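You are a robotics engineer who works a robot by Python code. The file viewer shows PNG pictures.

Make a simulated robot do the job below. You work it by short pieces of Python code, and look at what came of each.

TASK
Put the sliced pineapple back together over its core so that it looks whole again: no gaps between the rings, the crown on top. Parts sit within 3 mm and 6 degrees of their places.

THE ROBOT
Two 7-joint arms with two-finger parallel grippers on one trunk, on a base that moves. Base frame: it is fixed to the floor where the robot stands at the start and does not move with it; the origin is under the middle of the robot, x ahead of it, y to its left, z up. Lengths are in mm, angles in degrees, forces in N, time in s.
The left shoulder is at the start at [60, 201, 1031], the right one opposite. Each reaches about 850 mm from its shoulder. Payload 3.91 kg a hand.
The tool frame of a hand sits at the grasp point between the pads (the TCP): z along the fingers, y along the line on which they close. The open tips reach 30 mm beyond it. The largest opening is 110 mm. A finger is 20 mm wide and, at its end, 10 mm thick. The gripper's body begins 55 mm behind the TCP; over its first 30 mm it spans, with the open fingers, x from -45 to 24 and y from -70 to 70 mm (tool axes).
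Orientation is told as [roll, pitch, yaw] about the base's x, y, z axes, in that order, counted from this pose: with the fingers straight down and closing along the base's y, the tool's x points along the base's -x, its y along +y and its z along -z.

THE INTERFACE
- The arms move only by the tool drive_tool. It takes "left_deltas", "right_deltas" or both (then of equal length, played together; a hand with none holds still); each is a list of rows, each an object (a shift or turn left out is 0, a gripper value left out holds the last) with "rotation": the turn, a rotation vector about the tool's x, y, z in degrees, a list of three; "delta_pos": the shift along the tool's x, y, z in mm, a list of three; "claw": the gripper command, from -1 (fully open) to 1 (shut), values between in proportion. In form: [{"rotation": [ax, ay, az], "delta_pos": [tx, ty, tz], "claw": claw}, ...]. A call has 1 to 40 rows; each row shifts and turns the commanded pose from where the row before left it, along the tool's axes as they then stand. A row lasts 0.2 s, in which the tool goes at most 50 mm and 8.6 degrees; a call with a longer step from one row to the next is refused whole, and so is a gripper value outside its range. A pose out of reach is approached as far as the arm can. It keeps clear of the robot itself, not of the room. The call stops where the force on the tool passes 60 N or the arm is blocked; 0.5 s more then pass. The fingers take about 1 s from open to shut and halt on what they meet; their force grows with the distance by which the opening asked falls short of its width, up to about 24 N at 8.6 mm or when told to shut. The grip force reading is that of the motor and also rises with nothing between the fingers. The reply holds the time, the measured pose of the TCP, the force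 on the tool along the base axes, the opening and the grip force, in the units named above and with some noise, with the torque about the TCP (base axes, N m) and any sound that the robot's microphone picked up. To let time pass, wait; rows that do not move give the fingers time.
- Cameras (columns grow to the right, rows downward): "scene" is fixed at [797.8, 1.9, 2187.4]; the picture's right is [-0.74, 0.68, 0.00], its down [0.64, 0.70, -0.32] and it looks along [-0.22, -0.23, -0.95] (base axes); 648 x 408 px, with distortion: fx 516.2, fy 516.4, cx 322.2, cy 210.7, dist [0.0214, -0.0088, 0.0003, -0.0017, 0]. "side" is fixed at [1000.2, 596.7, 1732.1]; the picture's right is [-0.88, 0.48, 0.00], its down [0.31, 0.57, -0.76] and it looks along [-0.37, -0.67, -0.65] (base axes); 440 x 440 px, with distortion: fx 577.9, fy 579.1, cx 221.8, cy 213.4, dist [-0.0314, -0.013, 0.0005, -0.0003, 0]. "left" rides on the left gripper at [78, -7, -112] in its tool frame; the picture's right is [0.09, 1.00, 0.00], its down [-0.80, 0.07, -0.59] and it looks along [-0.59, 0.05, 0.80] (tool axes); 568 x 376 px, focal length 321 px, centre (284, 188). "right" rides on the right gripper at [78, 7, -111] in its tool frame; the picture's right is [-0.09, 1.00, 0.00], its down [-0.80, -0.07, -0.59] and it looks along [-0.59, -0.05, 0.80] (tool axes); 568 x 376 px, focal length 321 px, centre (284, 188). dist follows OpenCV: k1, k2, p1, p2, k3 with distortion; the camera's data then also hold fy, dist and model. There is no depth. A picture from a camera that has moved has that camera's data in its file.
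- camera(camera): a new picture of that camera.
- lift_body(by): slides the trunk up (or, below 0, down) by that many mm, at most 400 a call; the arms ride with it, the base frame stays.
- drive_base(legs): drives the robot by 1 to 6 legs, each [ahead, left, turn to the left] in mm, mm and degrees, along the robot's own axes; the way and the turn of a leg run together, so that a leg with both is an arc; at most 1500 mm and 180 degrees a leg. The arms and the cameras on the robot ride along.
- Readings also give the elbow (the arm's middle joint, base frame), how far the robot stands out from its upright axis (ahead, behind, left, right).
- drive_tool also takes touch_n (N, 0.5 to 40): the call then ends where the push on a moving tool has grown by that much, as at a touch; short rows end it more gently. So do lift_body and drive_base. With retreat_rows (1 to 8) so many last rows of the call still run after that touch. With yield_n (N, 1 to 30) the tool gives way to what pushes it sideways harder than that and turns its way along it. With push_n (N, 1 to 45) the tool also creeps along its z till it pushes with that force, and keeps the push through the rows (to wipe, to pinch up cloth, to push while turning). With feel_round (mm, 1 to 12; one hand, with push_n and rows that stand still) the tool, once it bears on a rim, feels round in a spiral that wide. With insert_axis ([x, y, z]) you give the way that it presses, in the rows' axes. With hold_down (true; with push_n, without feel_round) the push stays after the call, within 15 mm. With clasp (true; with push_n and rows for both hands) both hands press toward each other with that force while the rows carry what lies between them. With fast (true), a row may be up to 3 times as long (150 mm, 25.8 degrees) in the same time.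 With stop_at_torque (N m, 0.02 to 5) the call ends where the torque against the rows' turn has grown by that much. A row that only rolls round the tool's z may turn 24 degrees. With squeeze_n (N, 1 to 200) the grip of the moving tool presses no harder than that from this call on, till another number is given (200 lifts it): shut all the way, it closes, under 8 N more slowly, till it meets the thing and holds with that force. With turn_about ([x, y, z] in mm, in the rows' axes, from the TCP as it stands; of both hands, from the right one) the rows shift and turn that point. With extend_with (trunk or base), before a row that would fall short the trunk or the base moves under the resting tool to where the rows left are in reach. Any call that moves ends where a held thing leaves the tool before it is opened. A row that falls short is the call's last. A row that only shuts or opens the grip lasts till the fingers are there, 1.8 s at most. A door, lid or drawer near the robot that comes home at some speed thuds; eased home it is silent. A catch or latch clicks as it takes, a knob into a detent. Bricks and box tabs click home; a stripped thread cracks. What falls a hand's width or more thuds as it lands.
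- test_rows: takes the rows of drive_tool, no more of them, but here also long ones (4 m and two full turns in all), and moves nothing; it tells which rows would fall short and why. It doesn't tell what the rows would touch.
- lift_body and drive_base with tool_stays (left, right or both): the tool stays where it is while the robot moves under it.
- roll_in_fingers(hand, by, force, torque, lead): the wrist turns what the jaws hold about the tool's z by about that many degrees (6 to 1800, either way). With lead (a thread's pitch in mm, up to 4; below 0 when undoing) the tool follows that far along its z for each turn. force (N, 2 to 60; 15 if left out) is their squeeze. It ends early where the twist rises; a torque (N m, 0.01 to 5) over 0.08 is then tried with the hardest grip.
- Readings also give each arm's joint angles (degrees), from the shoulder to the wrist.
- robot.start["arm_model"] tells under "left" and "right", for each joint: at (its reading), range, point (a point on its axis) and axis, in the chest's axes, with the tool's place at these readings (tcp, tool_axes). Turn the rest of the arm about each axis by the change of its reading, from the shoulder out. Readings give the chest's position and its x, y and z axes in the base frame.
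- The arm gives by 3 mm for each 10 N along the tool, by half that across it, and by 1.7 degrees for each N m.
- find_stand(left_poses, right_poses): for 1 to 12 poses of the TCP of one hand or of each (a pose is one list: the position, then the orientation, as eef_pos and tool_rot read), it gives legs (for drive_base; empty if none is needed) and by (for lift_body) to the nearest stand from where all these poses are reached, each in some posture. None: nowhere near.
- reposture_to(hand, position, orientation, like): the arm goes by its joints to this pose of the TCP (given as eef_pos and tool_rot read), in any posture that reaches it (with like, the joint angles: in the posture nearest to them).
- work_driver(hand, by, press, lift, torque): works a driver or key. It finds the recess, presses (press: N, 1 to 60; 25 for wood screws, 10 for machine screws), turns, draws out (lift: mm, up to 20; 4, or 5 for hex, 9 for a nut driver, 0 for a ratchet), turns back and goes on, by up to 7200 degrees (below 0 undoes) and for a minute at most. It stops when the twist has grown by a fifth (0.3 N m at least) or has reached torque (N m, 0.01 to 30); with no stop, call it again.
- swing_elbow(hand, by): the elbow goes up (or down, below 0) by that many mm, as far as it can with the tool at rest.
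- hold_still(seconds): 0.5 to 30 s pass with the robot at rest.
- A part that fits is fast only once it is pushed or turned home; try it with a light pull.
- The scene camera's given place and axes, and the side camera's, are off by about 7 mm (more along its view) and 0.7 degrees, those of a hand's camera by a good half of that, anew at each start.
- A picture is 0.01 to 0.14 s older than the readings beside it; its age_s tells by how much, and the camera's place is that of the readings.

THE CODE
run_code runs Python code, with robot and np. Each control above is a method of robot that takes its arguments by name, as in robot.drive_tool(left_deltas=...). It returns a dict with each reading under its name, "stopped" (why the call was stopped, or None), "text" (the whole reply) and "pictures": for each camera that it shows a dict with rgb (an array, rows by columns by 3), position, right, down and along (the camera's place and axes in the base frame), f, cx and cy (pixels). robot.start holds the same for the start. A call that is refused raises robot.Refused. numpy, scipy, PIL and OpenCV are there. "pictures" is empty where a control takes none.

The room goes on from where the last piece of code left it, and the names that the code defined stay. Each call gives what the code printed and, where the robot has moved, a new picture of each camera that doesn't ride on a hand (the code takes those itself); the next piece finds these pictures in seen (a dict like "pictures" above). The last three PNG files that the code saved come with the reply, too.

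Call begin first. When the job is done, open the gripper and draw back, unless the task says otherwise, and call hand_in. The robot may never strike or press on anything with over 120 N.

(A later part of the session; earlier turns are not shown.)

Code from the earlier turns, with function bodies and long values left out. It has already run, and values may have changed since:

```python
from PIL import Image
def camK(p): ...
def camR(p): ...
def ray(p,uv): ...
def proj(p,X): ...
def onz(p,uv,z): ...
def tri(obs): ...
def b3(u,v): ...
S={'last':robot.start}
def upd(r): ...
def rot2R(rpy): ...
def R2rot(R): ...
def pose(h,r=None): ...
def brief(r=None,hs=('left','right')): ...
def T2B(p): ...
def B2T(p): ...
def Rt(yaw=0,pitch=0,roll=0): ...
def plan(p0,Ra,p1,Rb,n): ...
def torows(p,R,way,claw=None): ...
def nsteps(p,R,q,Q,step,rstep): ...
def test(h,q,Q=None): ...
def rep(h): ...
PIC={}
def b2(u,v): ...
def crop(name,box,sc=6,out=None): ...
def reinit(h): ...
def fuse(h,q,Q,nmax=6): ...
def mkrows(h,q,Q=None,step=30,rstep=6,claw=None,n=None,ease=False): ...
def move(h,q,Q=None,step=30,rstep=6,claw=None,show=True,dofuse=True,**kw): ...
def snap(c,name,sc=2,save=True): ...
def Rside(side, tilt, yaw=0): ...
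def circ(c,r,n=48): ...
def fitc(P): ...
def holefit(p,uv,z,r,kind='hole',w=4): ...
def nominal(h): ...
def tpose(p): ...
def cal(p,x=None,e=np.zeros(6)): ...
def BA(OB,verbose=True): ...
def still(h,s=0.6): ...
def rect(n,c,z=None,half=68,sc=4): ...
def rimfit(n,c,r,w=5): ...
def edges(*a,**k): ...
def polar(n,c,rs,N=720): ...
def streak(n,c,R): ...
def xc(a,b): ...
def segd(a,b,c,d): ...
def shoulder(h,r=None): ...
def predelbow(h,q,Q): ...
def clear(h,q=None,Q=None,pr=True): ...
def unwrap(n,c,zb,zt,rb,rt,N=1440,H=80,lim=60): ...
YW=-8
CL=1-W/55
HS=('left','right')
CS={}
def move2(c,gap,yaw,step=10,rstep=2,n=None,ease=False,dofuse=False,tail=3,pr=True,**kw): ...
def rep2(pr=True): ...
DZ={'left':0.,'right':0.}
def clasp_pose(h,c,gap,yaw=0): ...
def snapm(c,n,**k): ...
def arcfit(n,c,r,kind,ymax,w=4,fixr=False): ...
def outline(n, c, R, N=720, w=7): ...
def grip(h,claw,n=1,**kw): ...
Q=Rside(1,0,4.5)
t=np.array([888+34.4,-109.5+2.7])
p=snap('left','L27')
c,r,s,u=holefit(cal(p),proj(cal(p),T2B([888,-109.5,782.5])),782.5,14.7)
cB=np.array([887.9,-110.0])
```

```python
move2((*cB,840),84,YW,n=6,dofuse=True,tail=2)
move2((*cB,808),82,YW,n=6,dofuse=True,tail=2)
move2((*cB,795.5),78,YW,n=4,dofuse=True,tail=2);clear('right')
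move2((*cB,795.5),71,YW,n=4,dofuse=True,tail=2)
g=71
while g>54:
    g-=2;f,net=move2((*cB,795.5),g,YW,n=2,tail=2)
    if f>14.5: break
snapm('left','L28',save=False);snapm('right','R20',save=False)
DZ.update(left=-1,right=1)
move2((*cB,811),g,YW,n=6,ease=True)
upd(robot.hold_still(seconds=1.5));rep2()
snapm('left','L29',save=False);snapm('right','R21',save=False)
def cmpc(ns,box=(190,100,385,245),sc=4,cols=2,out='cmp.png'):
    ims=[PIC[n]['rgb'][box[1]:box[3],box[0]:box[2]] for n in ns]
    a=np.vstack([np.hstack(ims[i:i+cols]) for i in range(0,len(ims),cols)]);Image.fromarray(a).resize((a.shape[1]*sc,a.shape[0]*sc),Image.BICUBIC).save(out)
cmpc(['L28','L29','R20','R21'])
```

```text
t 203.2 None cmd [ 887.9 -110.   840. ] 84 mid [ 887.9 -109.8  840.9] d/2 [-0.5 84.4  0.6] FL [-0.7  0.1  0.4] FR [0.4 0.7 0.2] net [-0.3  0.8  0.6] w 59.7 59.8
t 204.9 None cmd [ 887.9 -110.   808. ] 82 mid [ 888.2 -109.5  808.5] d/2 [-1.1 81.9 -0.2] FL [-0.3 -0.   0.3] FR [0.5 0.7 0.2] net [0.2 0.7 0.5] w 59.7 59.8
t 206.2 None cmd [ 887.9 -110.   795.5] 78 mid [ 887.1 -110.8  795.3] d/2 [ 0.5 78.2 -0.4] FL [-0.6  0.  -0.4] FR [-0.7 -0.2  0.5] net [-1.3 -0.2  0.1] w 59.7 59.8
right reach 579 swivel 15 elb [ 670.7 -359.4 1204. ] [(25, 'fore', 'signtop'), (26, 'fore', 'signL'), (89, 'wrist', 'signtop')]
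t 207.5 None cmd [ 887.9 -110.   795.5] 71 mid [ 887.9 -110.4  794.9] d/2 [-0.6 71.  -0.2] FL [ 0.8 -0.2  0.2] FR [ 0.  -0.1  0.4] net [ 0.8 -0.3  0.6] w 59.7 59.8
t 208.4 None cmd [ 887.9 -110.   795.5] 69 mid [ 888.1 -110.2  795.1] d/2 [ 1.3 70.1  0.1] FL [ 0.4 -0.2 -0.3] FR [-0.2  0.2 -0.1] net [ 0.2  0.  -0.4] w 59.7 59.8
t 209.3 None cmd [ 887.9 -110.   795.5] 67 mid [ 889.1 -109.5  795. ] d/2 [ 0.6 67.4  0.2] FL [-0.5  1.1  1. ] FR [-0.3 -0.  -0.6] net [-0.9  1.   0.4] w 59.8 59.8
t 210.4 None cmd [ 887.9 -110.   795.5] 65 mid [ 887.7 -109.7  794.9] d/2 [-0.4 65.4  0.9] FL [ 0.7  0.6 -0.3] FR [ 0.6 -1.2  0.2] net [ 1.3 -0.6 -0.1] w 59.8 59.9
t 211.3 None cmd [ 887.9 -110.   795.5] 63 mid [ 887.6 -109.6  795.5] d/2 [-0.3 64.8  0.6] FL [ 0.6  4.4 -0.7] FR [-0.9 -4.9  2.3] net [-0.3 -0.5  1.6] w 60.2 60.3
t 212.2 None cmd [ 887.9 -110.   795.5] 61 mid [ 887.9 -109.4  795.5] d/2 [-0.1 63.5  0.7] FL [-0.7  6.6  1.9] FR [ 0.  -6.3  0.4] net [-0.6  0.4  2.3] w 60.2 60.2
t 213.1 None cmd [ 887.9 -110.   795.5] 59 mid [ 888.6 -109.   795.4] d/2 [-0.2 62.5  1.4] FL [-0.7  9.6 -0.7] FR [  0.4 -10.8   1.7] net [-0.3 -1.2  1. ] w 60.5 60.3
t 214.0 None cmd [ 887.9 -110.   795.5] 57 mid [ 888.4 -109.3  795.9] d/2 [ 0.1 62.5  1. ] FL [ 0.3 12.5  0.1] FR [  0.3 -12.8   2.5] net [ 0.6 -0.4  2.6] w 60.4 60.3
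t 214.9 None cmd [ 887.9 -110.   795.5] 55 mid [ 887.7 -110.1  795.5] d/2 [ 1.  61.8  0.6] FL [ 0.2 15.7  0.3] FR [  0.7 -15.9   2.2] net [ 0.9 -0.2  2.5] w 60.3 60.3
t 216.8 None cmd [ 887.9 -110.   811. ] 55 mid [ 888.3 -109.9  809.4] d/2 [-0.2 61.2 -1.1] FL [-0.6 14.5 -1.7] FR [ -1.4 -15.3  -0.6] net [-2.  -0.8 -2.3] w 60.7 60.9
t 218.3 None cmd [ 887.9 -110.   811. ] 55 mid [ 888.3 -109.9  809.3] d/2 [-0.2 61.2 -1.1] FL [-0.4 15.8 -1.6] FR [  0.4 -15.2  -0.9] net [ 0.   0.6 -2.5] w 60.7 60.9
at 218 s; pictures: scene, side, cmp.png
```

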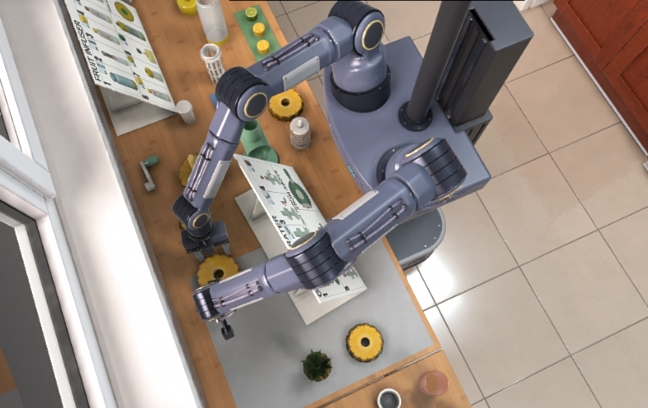

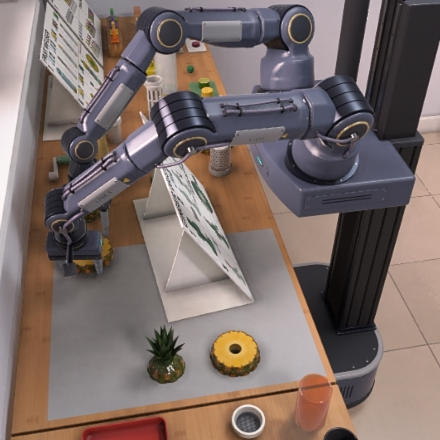

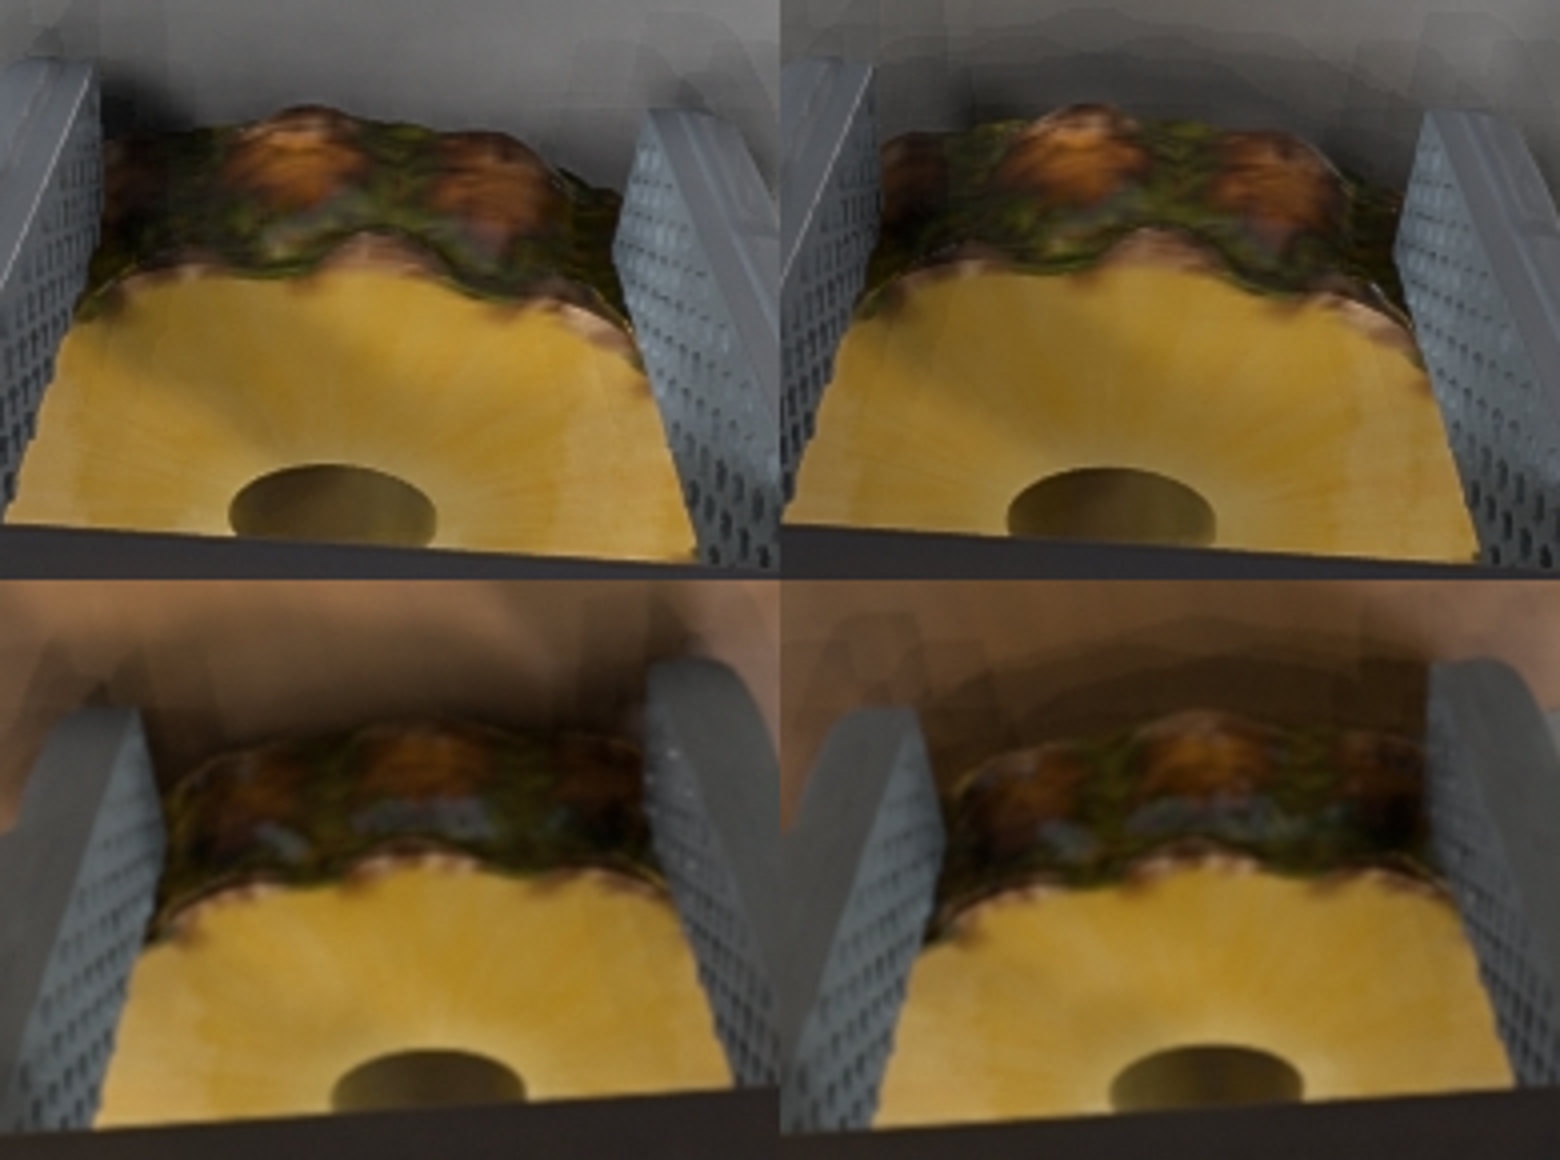

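```python
DZ.update(left=-.5,right=.5)
f,net=move2((*cB,870),54,YW,n=11,ease=True,tail=2)
snapm('left','L30',save=False)
f,net=move2((*cB,968),54,YW,n=16,ease=True,tail=2)
if f>10:
    f,net=move2((865,-290,968),53.5,YW,n=22,ease=True,tail=2)
    f,net=move2((850,-355,966),53.5,YW,n=9,ease=True,tail=2)
    snapm('right','R22');print(proj(cal(PIC['R22']),T2B([835.3,-403.4,912]))*2+.5)
    move2((835,-401.5,962),53.5,YW,n=8,ease=True)
snapm('right','R23',save=False);snapm('left','L31')
cmpc(['L29','L31','R21','R23'])
for n,ym in(('R23',228),('L31',229)):
    cb,rb=arcfit(n,T2B([835,-402.5,813.6]),58,'rim',125)
    ch,rh=arcfit(n,T2B([835.6,-403,947]),14.7,'hole',ym,fixr=True)
    print(n,'A',B2T(cb),rb,'hole',B2T(ch))
```

```text
t 221.0 None cmd [ 887.9 -110.   870. ] 54 mid [ 888.7 -109.9  867.1] d/2 [ 0.6 61.7  0.9] FL [ 0.2 15.9 -1.8] FR [  0.7 -16.2  -0.8] net [ 0.9 -0.3 -2.6] w 60.8 60.8
t 224.7 None cmd [ 887.9 -110.   968. ] 54 mid [ 888.3 -109.9  965.7] d/2 [-1.  60.9  0.9] FL [ 0.1 16.4  0.5] FR [  0.3 -17.8  -1.8] net [ 0.5 -1.3 -1.3] w 60.9 61.1
t 229.6 None cmd [ 865. -290.  968.] 53.5 mid [ 865.8 -290.6  966. ] d/2 [ 0.5 60.7  0.6] FL [-0.3 16.5 -0.3] FR [  0.  -17.6  -1.9] net [-0.3 -1.  -2.2] w 61.2 61.5
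t 231.9 None cmd [ 850. -355.  966.] 53.5 mid [ 851.1 -356.4  964.3] d/2 [-0.4 60.9  0.1] FL [-0.1 15.7 -0.9] FR [  0.5 -15.9  -1.3] net [ 0.4 -0.2 -2.2] w 61.6 61.5
[610.5 237.3]
t 234.2 None cmd [ 835.  -401.5  962. ] 53.5 mid [ 834.1 -404.2  959.8] d/2 [ 0.6 60.7 -0.9] FL [ 0.2 15.9 -0.9] FR [ -0.6 -16.   -0.4] net [-0.3 -0.  -1.3] w 61.6 62.0
R23 A [ 834.8 -401.5  813.6] 57.66390489230581 hole [ 834.3 -403.5  947. ]
L31 A [ 835.  -403.1  813.6] 57.585455629895186 hole [ 835.6 -404.5  947. ]
at 234 s; pictures: scene, side, R22.png, L31.png, cmp.png
```

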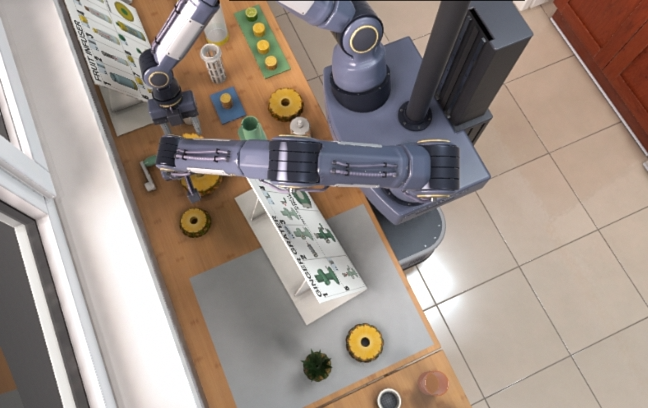

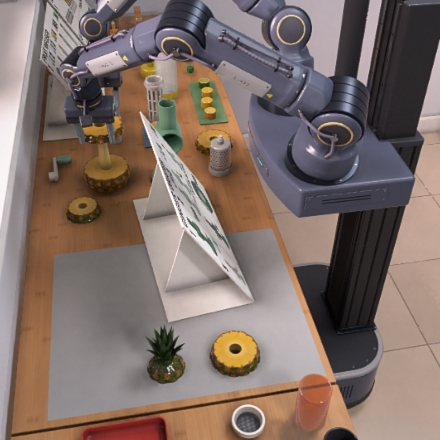

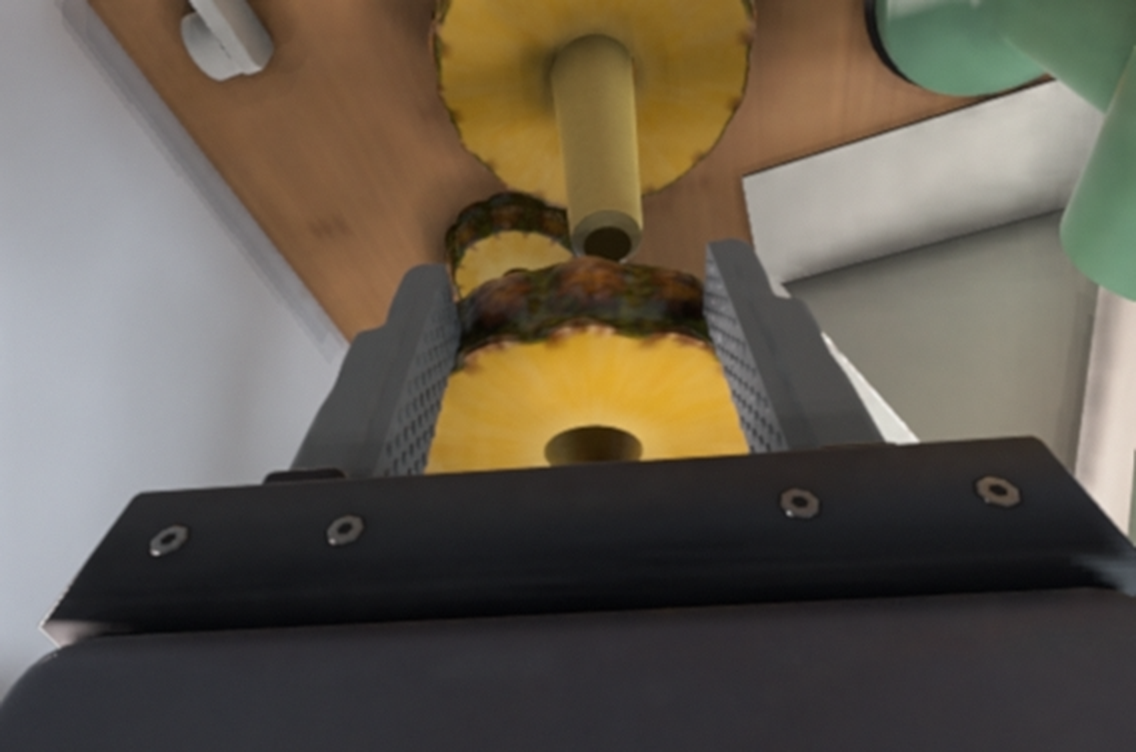

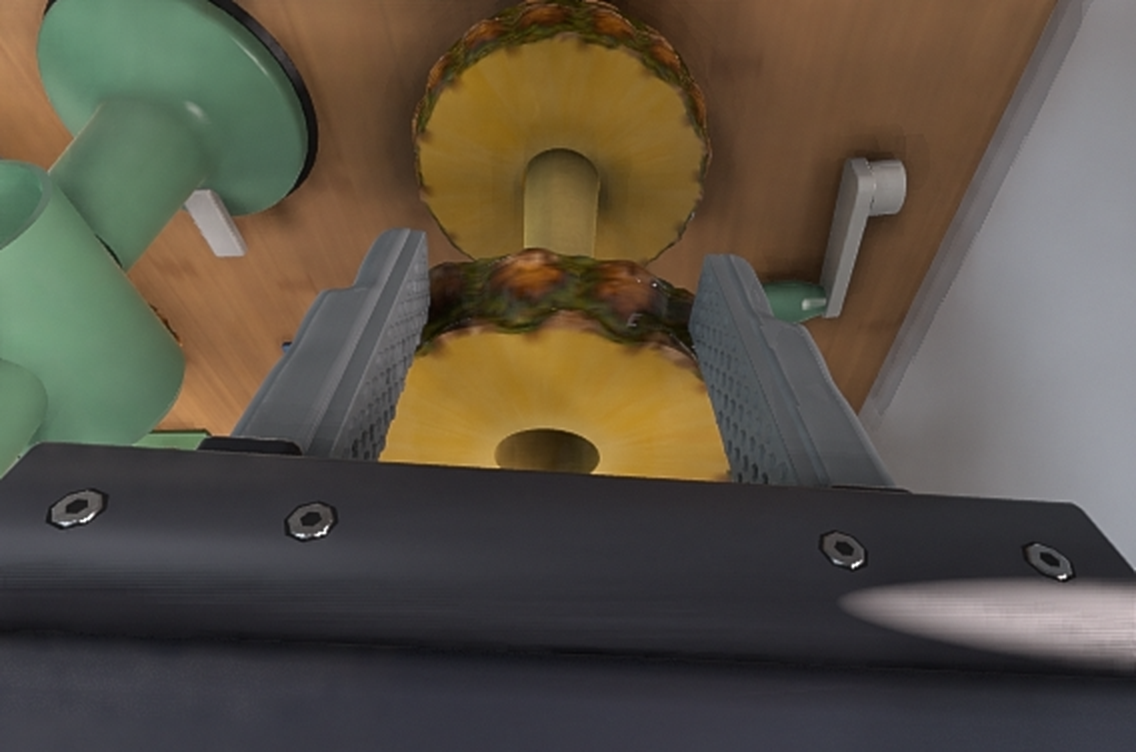

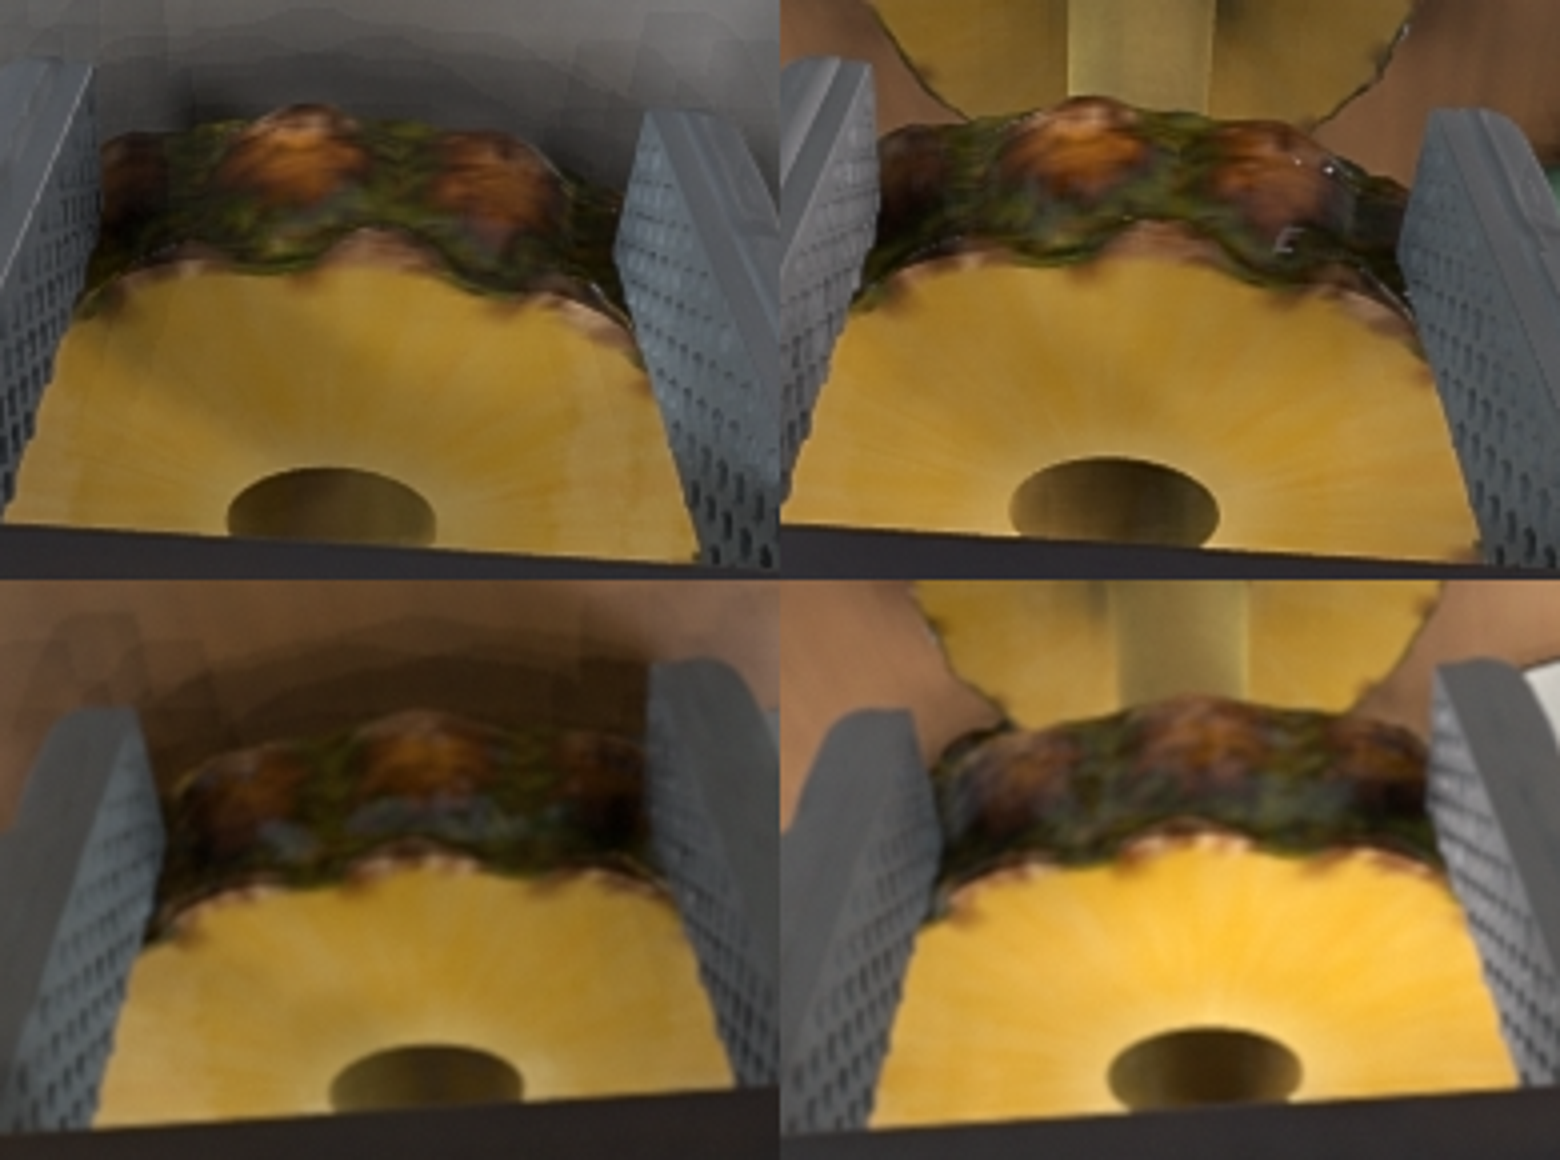

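```python
cc=np.array([835.1,-400.7])
for z,n in[(952,3),(940,4),(915,6),(885,6),(866,4),(858,3),(854,2),(852.5,2),(851,2),(849.5,2),(848,2),(846.5,2)]:
    f,net=move2((*cc,z),53.5,YW,n=n,tail=3 if z<860 else 2)
    if net[2]>1.5 or np.linalg.norm(net[:2])>4: print('contact');break
snapm('right','R24',save=False);snapm('left','L32',save=False);cmpc(['L32','R24'])
```

```text
t 235.3 None cmd [ 835.1 -400.7  952. ] 53.5 mid [ 835.2 -402.3  950.4] d/2 [ 0.2 60.4 -1.2] FL [-0.8 16.2 -1.1] FR [  0.2 -14.9  -1.3] net [-0.5  1.3 -2.4] w 61.6 62.0
t 236.6 None cmd [ 835.1 -400.7  940. ] 53.5 mid [ 834.9 -403.3  938.4] d/2 [ 0.4 61.1  0.4] FL [ 0.5 17.  -0.9] FR [ -0.4 -16.8  -0.6] net [ 0.1  0.2 -1.5] w 61.6 61.5
t 238.6 None cmd [ 835.1 -400.7  915. ] 53.5 mid [ 835.  -402.5  912.9] d/2 [-0.1 60.9 -0.1] FL [-0.5 15.7 -1. ] FR [  1.  -15.7  -0.7] net [ 0.5 -0.1 -1.7] w 61.5 61.9
t 240.3 None cmd [ 835.1 -400.7  885. ] 53.5 mid [ 835.8 -402.9  884.2] d/2 [ 1.5 60.7 -0.6] FL [ 0.4 14.7 -1.2] FR [  0.8 -15.2  -1. ] net [ 1.3 -0.5 -2.2] w 61.5 62.0
t 241.7 None cmd [ 835.1 -400.7  866. ] 53.5 mid [ 833.8 -403.2  864.4] d/2 [ 1.  60.7  0.4] FL [-0.2 14.4  0. ] FR [  0.3 -14.6  -1.1] net [ 0.1 -0.3 -1.1] w 61.5 61.8
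t 243.0 None cmd [ 835.1 -400.7  858. ] 53.5 mid [ 835.2 -402.6  855.4] d/2 [-0.2 60.4 -0.3] FL [ 0.8 14.9 -1.2] FR [  0.2 -14.8  -1.3] net [ 1.   0.  -2.5] w 61.8 61.8
t 244.1 None cmd [ 835.1 -400.7  854. ] 53.5 mid [ 833.9 -403.4  853. ] d/2 [ 0.7 61.2 -0.7] FL [-0.7 14.5 -1.3] FR [  0.9 -15.2  -0.2] net [ 0.1 -0.7 -1.5] w 61.6 62.0
t 245.2 None cmd [ 835.1 -400.7  852.5] 53.5 mid [ 835.3 -403.2  851.1] d/2 [ 1.3 60.3 -0.1] FL [-0.2 15.  -0.9] FR [ -0.7 -14.4  -1.3] net [-0.9  0.7 -2.2] w 61.6 61.6
t 246.3 None cmd [ 835.1 -400.7  851. ] 53.5 mid [ 835.4 -402.8  850.5] d/2 [ 0.4 61.2 -0.2] FL [ 0.3 15.1  0. ] FR [  0.8 -15.1  -1.4] net [ 1.1  0.  -1.4] w 61.6 61.6
t 247.4 None cmd [ 835.1 -400.7  849.5] 53.5 mid [ 835.7 -403.4  849.5] d/2 [ 0.2 60.8  0.3] FL [ 0.3 16.3 -0.7] FR [ -1.  -16.1   1.9] net [-0.7  0.2  1.2] w 61.7 61.6
t 248.5 None cmd [ 835.1 -400.7  848. ] 53.5 mid [ 835.6 -403.3  849.6] d/2 [ 0.3 60.8  0.2] FL [-1.5 16.6  4.7] FR [ -0.8 -15.9   6.5] net [-2.4  0.7 11.2] w 61.7 61.6
contact
at 249 s; pictures: scene, side, cmp.png
```

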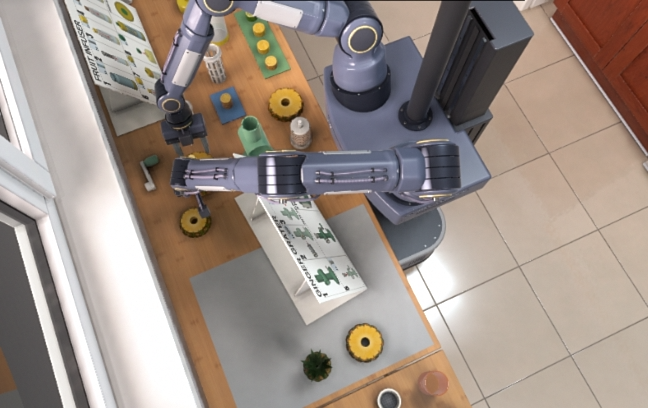

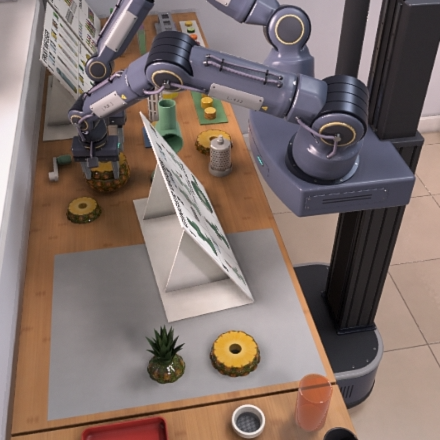

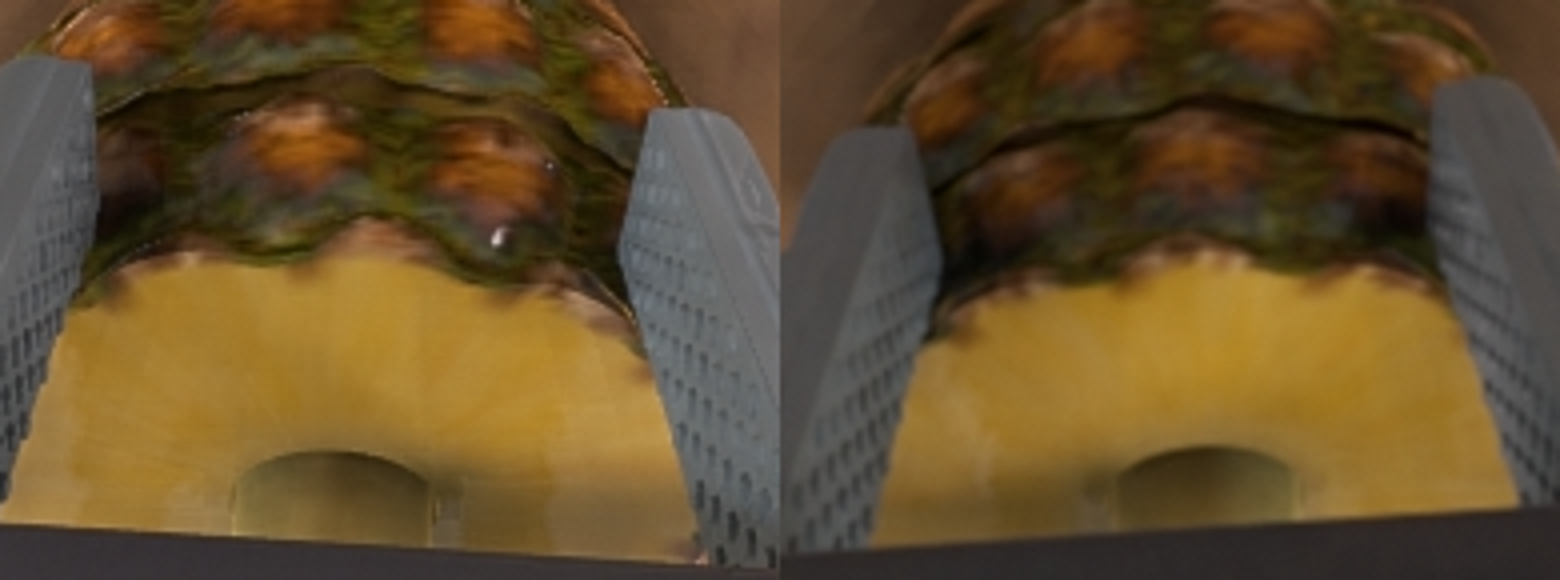

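```python
move2((*cc,849),66,YW,n=8,tail=1)
DZ.update(left=0,right=0)
move2((*cc,851),80,YW,n=4,dofuse=True)
snap('left','L33',save=False);snap('right','R25',save=False)
move2((*cc,890),82,YW,n=5,dofuse=True)
snap('left','L34',save=False);snap('right','R26',save=False)
move2((850,-402,975),85,YW,n=8,dofuse=True)
snap('left','L35');snap('right','R27');cmpc(['L33','R25','L34','R26'],box=(190,70,385,235))
for z in(834,836,838):
    print(z,[ (B2T(rimfit(n,T2B([835.5,-403.5,z]),55)[0])) for n in('L35','R27')])
```

```text
t 251.0 None cmd [ 835.1 -400.7  849. ] 66 mid [ 835.3 -401.1  848.6] d/2 [ 0.5 66.7 -0.4] FL [-0.1 -0.7 -0.8] FR [ 0.7 -1.6  0.3] net [ 0.6 -2.3 -0.5] w 59.7 59.9
t 252.5 None cmd [ 835.1 -400.7  851. ] 80 mid [ 833.3 -399.7  851.2] d/2 [-0.  80.5  0.9] FL [-0.4  1.4  0. ] FR [-0.   0.4  0.5] net [-0.4  1.8  0.5] w 59.7 59.8
t 254.2 None cmd [ 835.1 -400.7  890. ] 82 mid [ 834.6 -401.4  890. ] d/2 [ 0.5 82.7  0.2] FL [-0.3  0.2  0. ] FR [-0.   0.9 -0.2] net [-0.3  1.1 -0.2] w 59.7 59.8
t 256.6 None cmd [ 850. -402.  975.] 85 mid [ 849.8 -400.9  975.1] d/2 [ 0.9 84.5 -0.2] FL [ 0.3 -0.8 -0.4] FR [0.  0.6 0.4] net [ 0.4 -0.3  0. ] w 59.7 59.8
834 [array([ 835., -404.,  834.]), array([ 835.5, -401.3,  834. ])]
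836 [array([ 835.4, -402.4,  836. ]), array([ 835.3, -402.7,  836. ])]
838 [array([ 835.7, -400.8,  838. ]), array([ 835.1, -404.3,  838. ])]
at 257 s; pictures: scene, side, L35.png, R27.png, cmp.png
```

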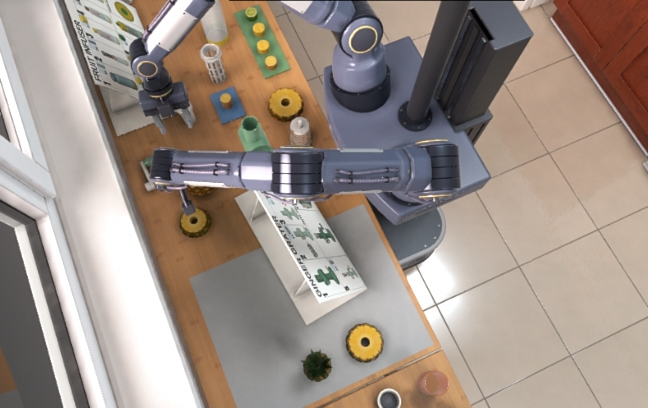

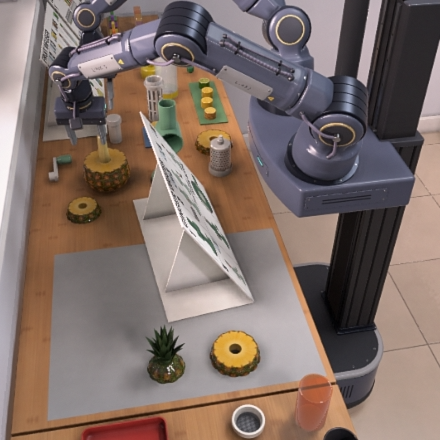

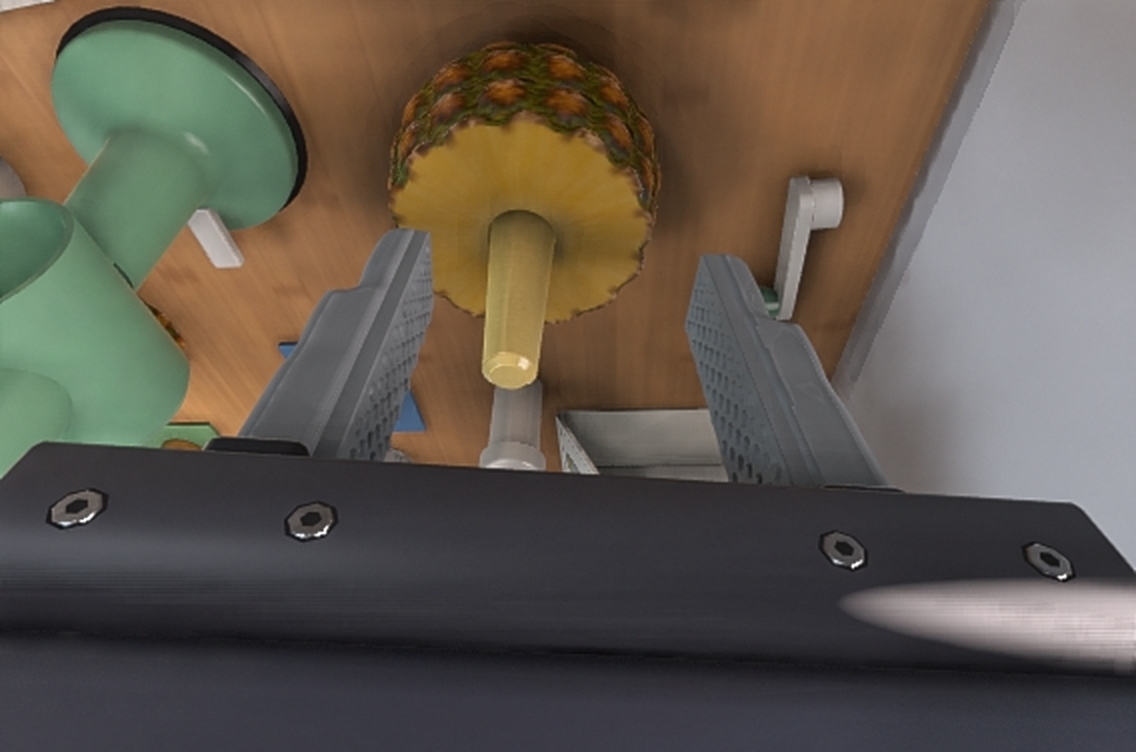

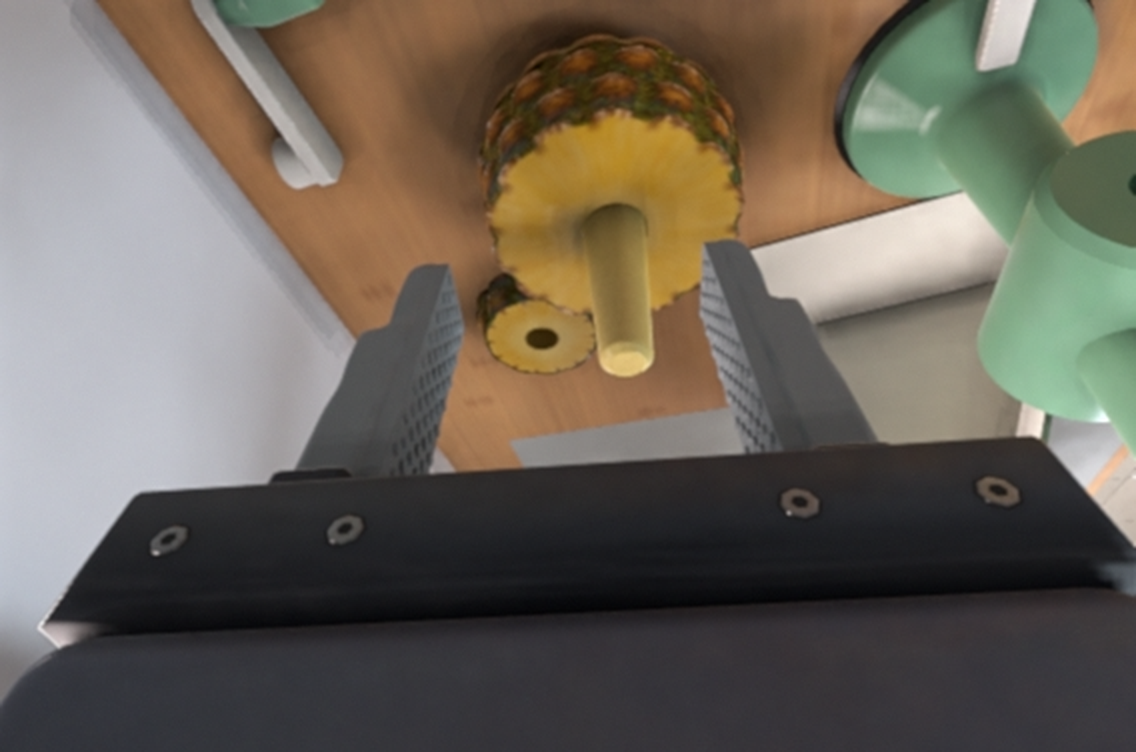

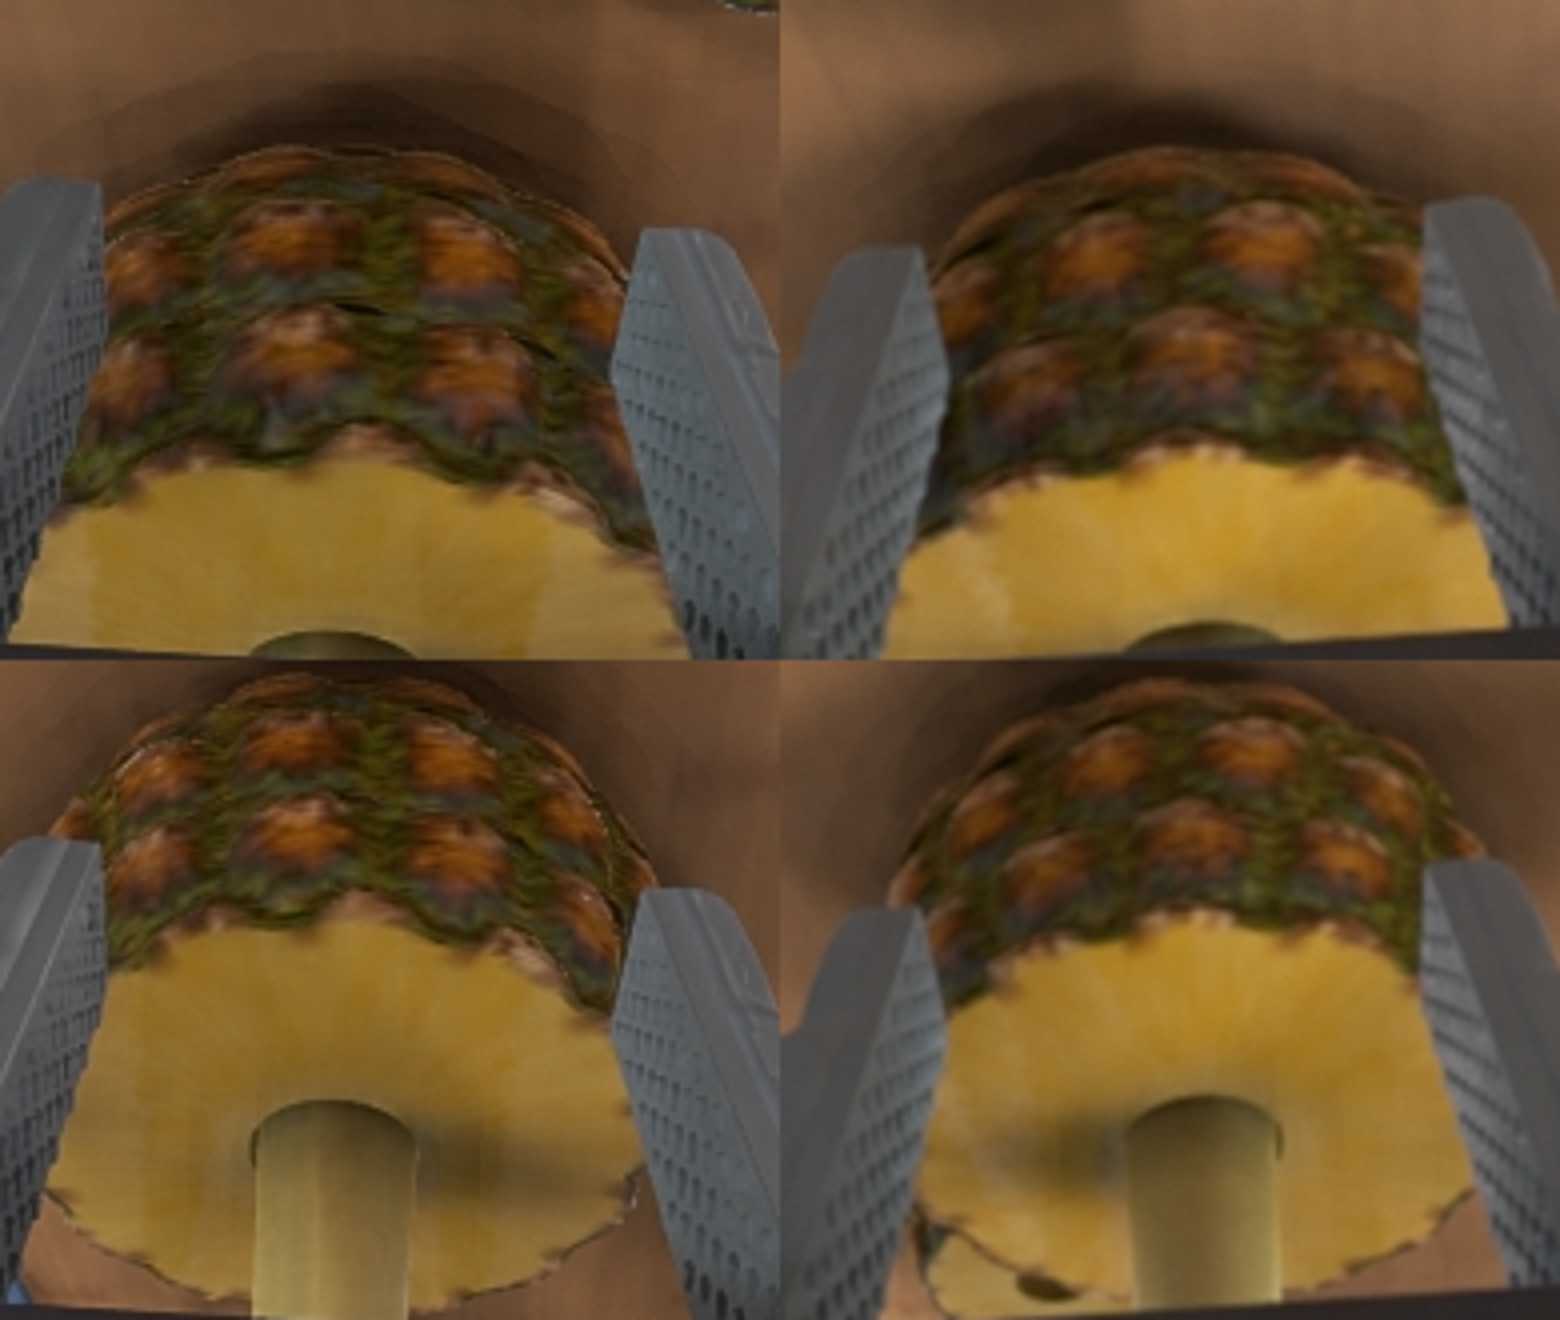

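```python
move('right',T2B([830,-500,1110]),Rside(-1,0,0),claw=-1);
move('left',T2B([860,-250,1110]),Rside(1,0,0),show=False)
move('left',T2B([800,100,1120]),Rt(0,0),claw=-1);clear('left')
r=upd(robot.drive_base(legs=[[-200,0,0]]));brief()
for h in HS: reinit(h)
rep('left');rep('right')
move('right',T2B([520,-590,1050]),Rside(-1,0,0));snap('right','R28')
move('left',T2B([570,212,1080]),Rt(0,0));snap('left','L36')
```

```text
right t 258.2 stop None posT [ 829.2 -500.8 1108.6] rotT [-0.1 -0.2 89.9] F_T [ 0.6  0.  -0.7] Tq [-0.01, 0.0, -0.02] w 109.4 g 0.1 elbT [ 531.7 -522.9 1416.7] q [-6.8, 33.5, -9.2, 76.4, -15.8, 70.7, -85.4] chz 1144.2
left t 264.0 stop None posT [ 799.2   99.6 1118.6] rotT [-0.1 -0.1  0. ] F_T [-0.2 -0.4 -0.8] Tq [-0.02, -0.01, -0.02] w 109.7 g 0.1 elbT [ 511.3   38.4 1426.6] q [-6.6, 29.0, -24.3, 77.6, -8.3, 70.5, -12.2] chz 1145.6
left reach 508 swivel -9 elb [ 511.3   38.6 1428. ] [(118, 'f1', 'signtop'), (136, 'f2', 'signR'), (136, 'f2', 'signtop')]
t 265.7 stopped None base [0.1, -262.8, -18.6] chest [4.6, -262.6, 1145.0]
  left [600.6, -97.1, 1118.2] [0.0, 0.2, -18.8] F [0.5, -0.4, 0.1] T [0.0, 0.01, -0.02] w 109.7 g 0.0 elb [303.8, -63.1, 1427.3] q [-6.4, 29.3, -24.3, 77.3, -8.2, 70.6, -12.3]
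  right [436.5, -675.0, 1106.8] [0.1, 0.0, 71.2] F [0.7, -1.4, 0.4] T [0.0, 0.01, 0.02] w 109.4 g 0.1 elb [148.5, -603.6, 1414.5] q [-6.7, 33.8, -9.2, 76.0, -15.7, 70.7, -85.4]
left t 265.7 stop None posT [ 599.8  101.6 1118.2] rotT [-0.   0.2  0. ] F_T [ 0.6 -0.2  0.1] Tq [0.0, 0.01, -0.02] w 109.7 g 0.0 elbT [ 307.9   38.2 1427.3] q [-6.4, 29.3, -24.3, 77.3, -8.2, 70.6, -12.3] chz 1145.0
right t 265.7 stop None posT [ 630.7 -498.3 1106.8] rotT [ 0.1  0.  90. ] F_T [ 1.1 -1.1  0.4] Tq [0.0, 0.01, 0.02] w 109.4 g 0.1 elbT [ 335.1 -523.5 1414.5] q [-6.7, 33.8, -9.2, 76.0, -15.7, 70.7, -85.4] chz 1145.0
right t 267.5 stop None posT [ 520.6 -590.9 1051.2] rotT [ 0.  -0.2 90. ] F_T [-0.4  0.2 -0.6] Tq [0.0, -0.01, 0.02] w 109.4 g 0.1 elbT [ 265.9 -563.3 1439.2] q [4.7, 20.6, -12.6, 101.3, -18.2, 54.0, -96.0] chz 1145.4
left t 269.0 stop None posT [ 568.8  213.1 1079.8] rotT [-0.1  0.1 -0.1] F_T [ 0.8 -0.2  0.5] Tq [-0.01, 0.01, 0.0] w 109.7 g 0.1 elbT [ 312.    81.6 1411.5] q [8.5, 30.5, -24.8, 75.5, -5.5, 66.5, -27.7] chz 1145.4
at 269 s; pictures: scene, side, R28.png, L36.png
```

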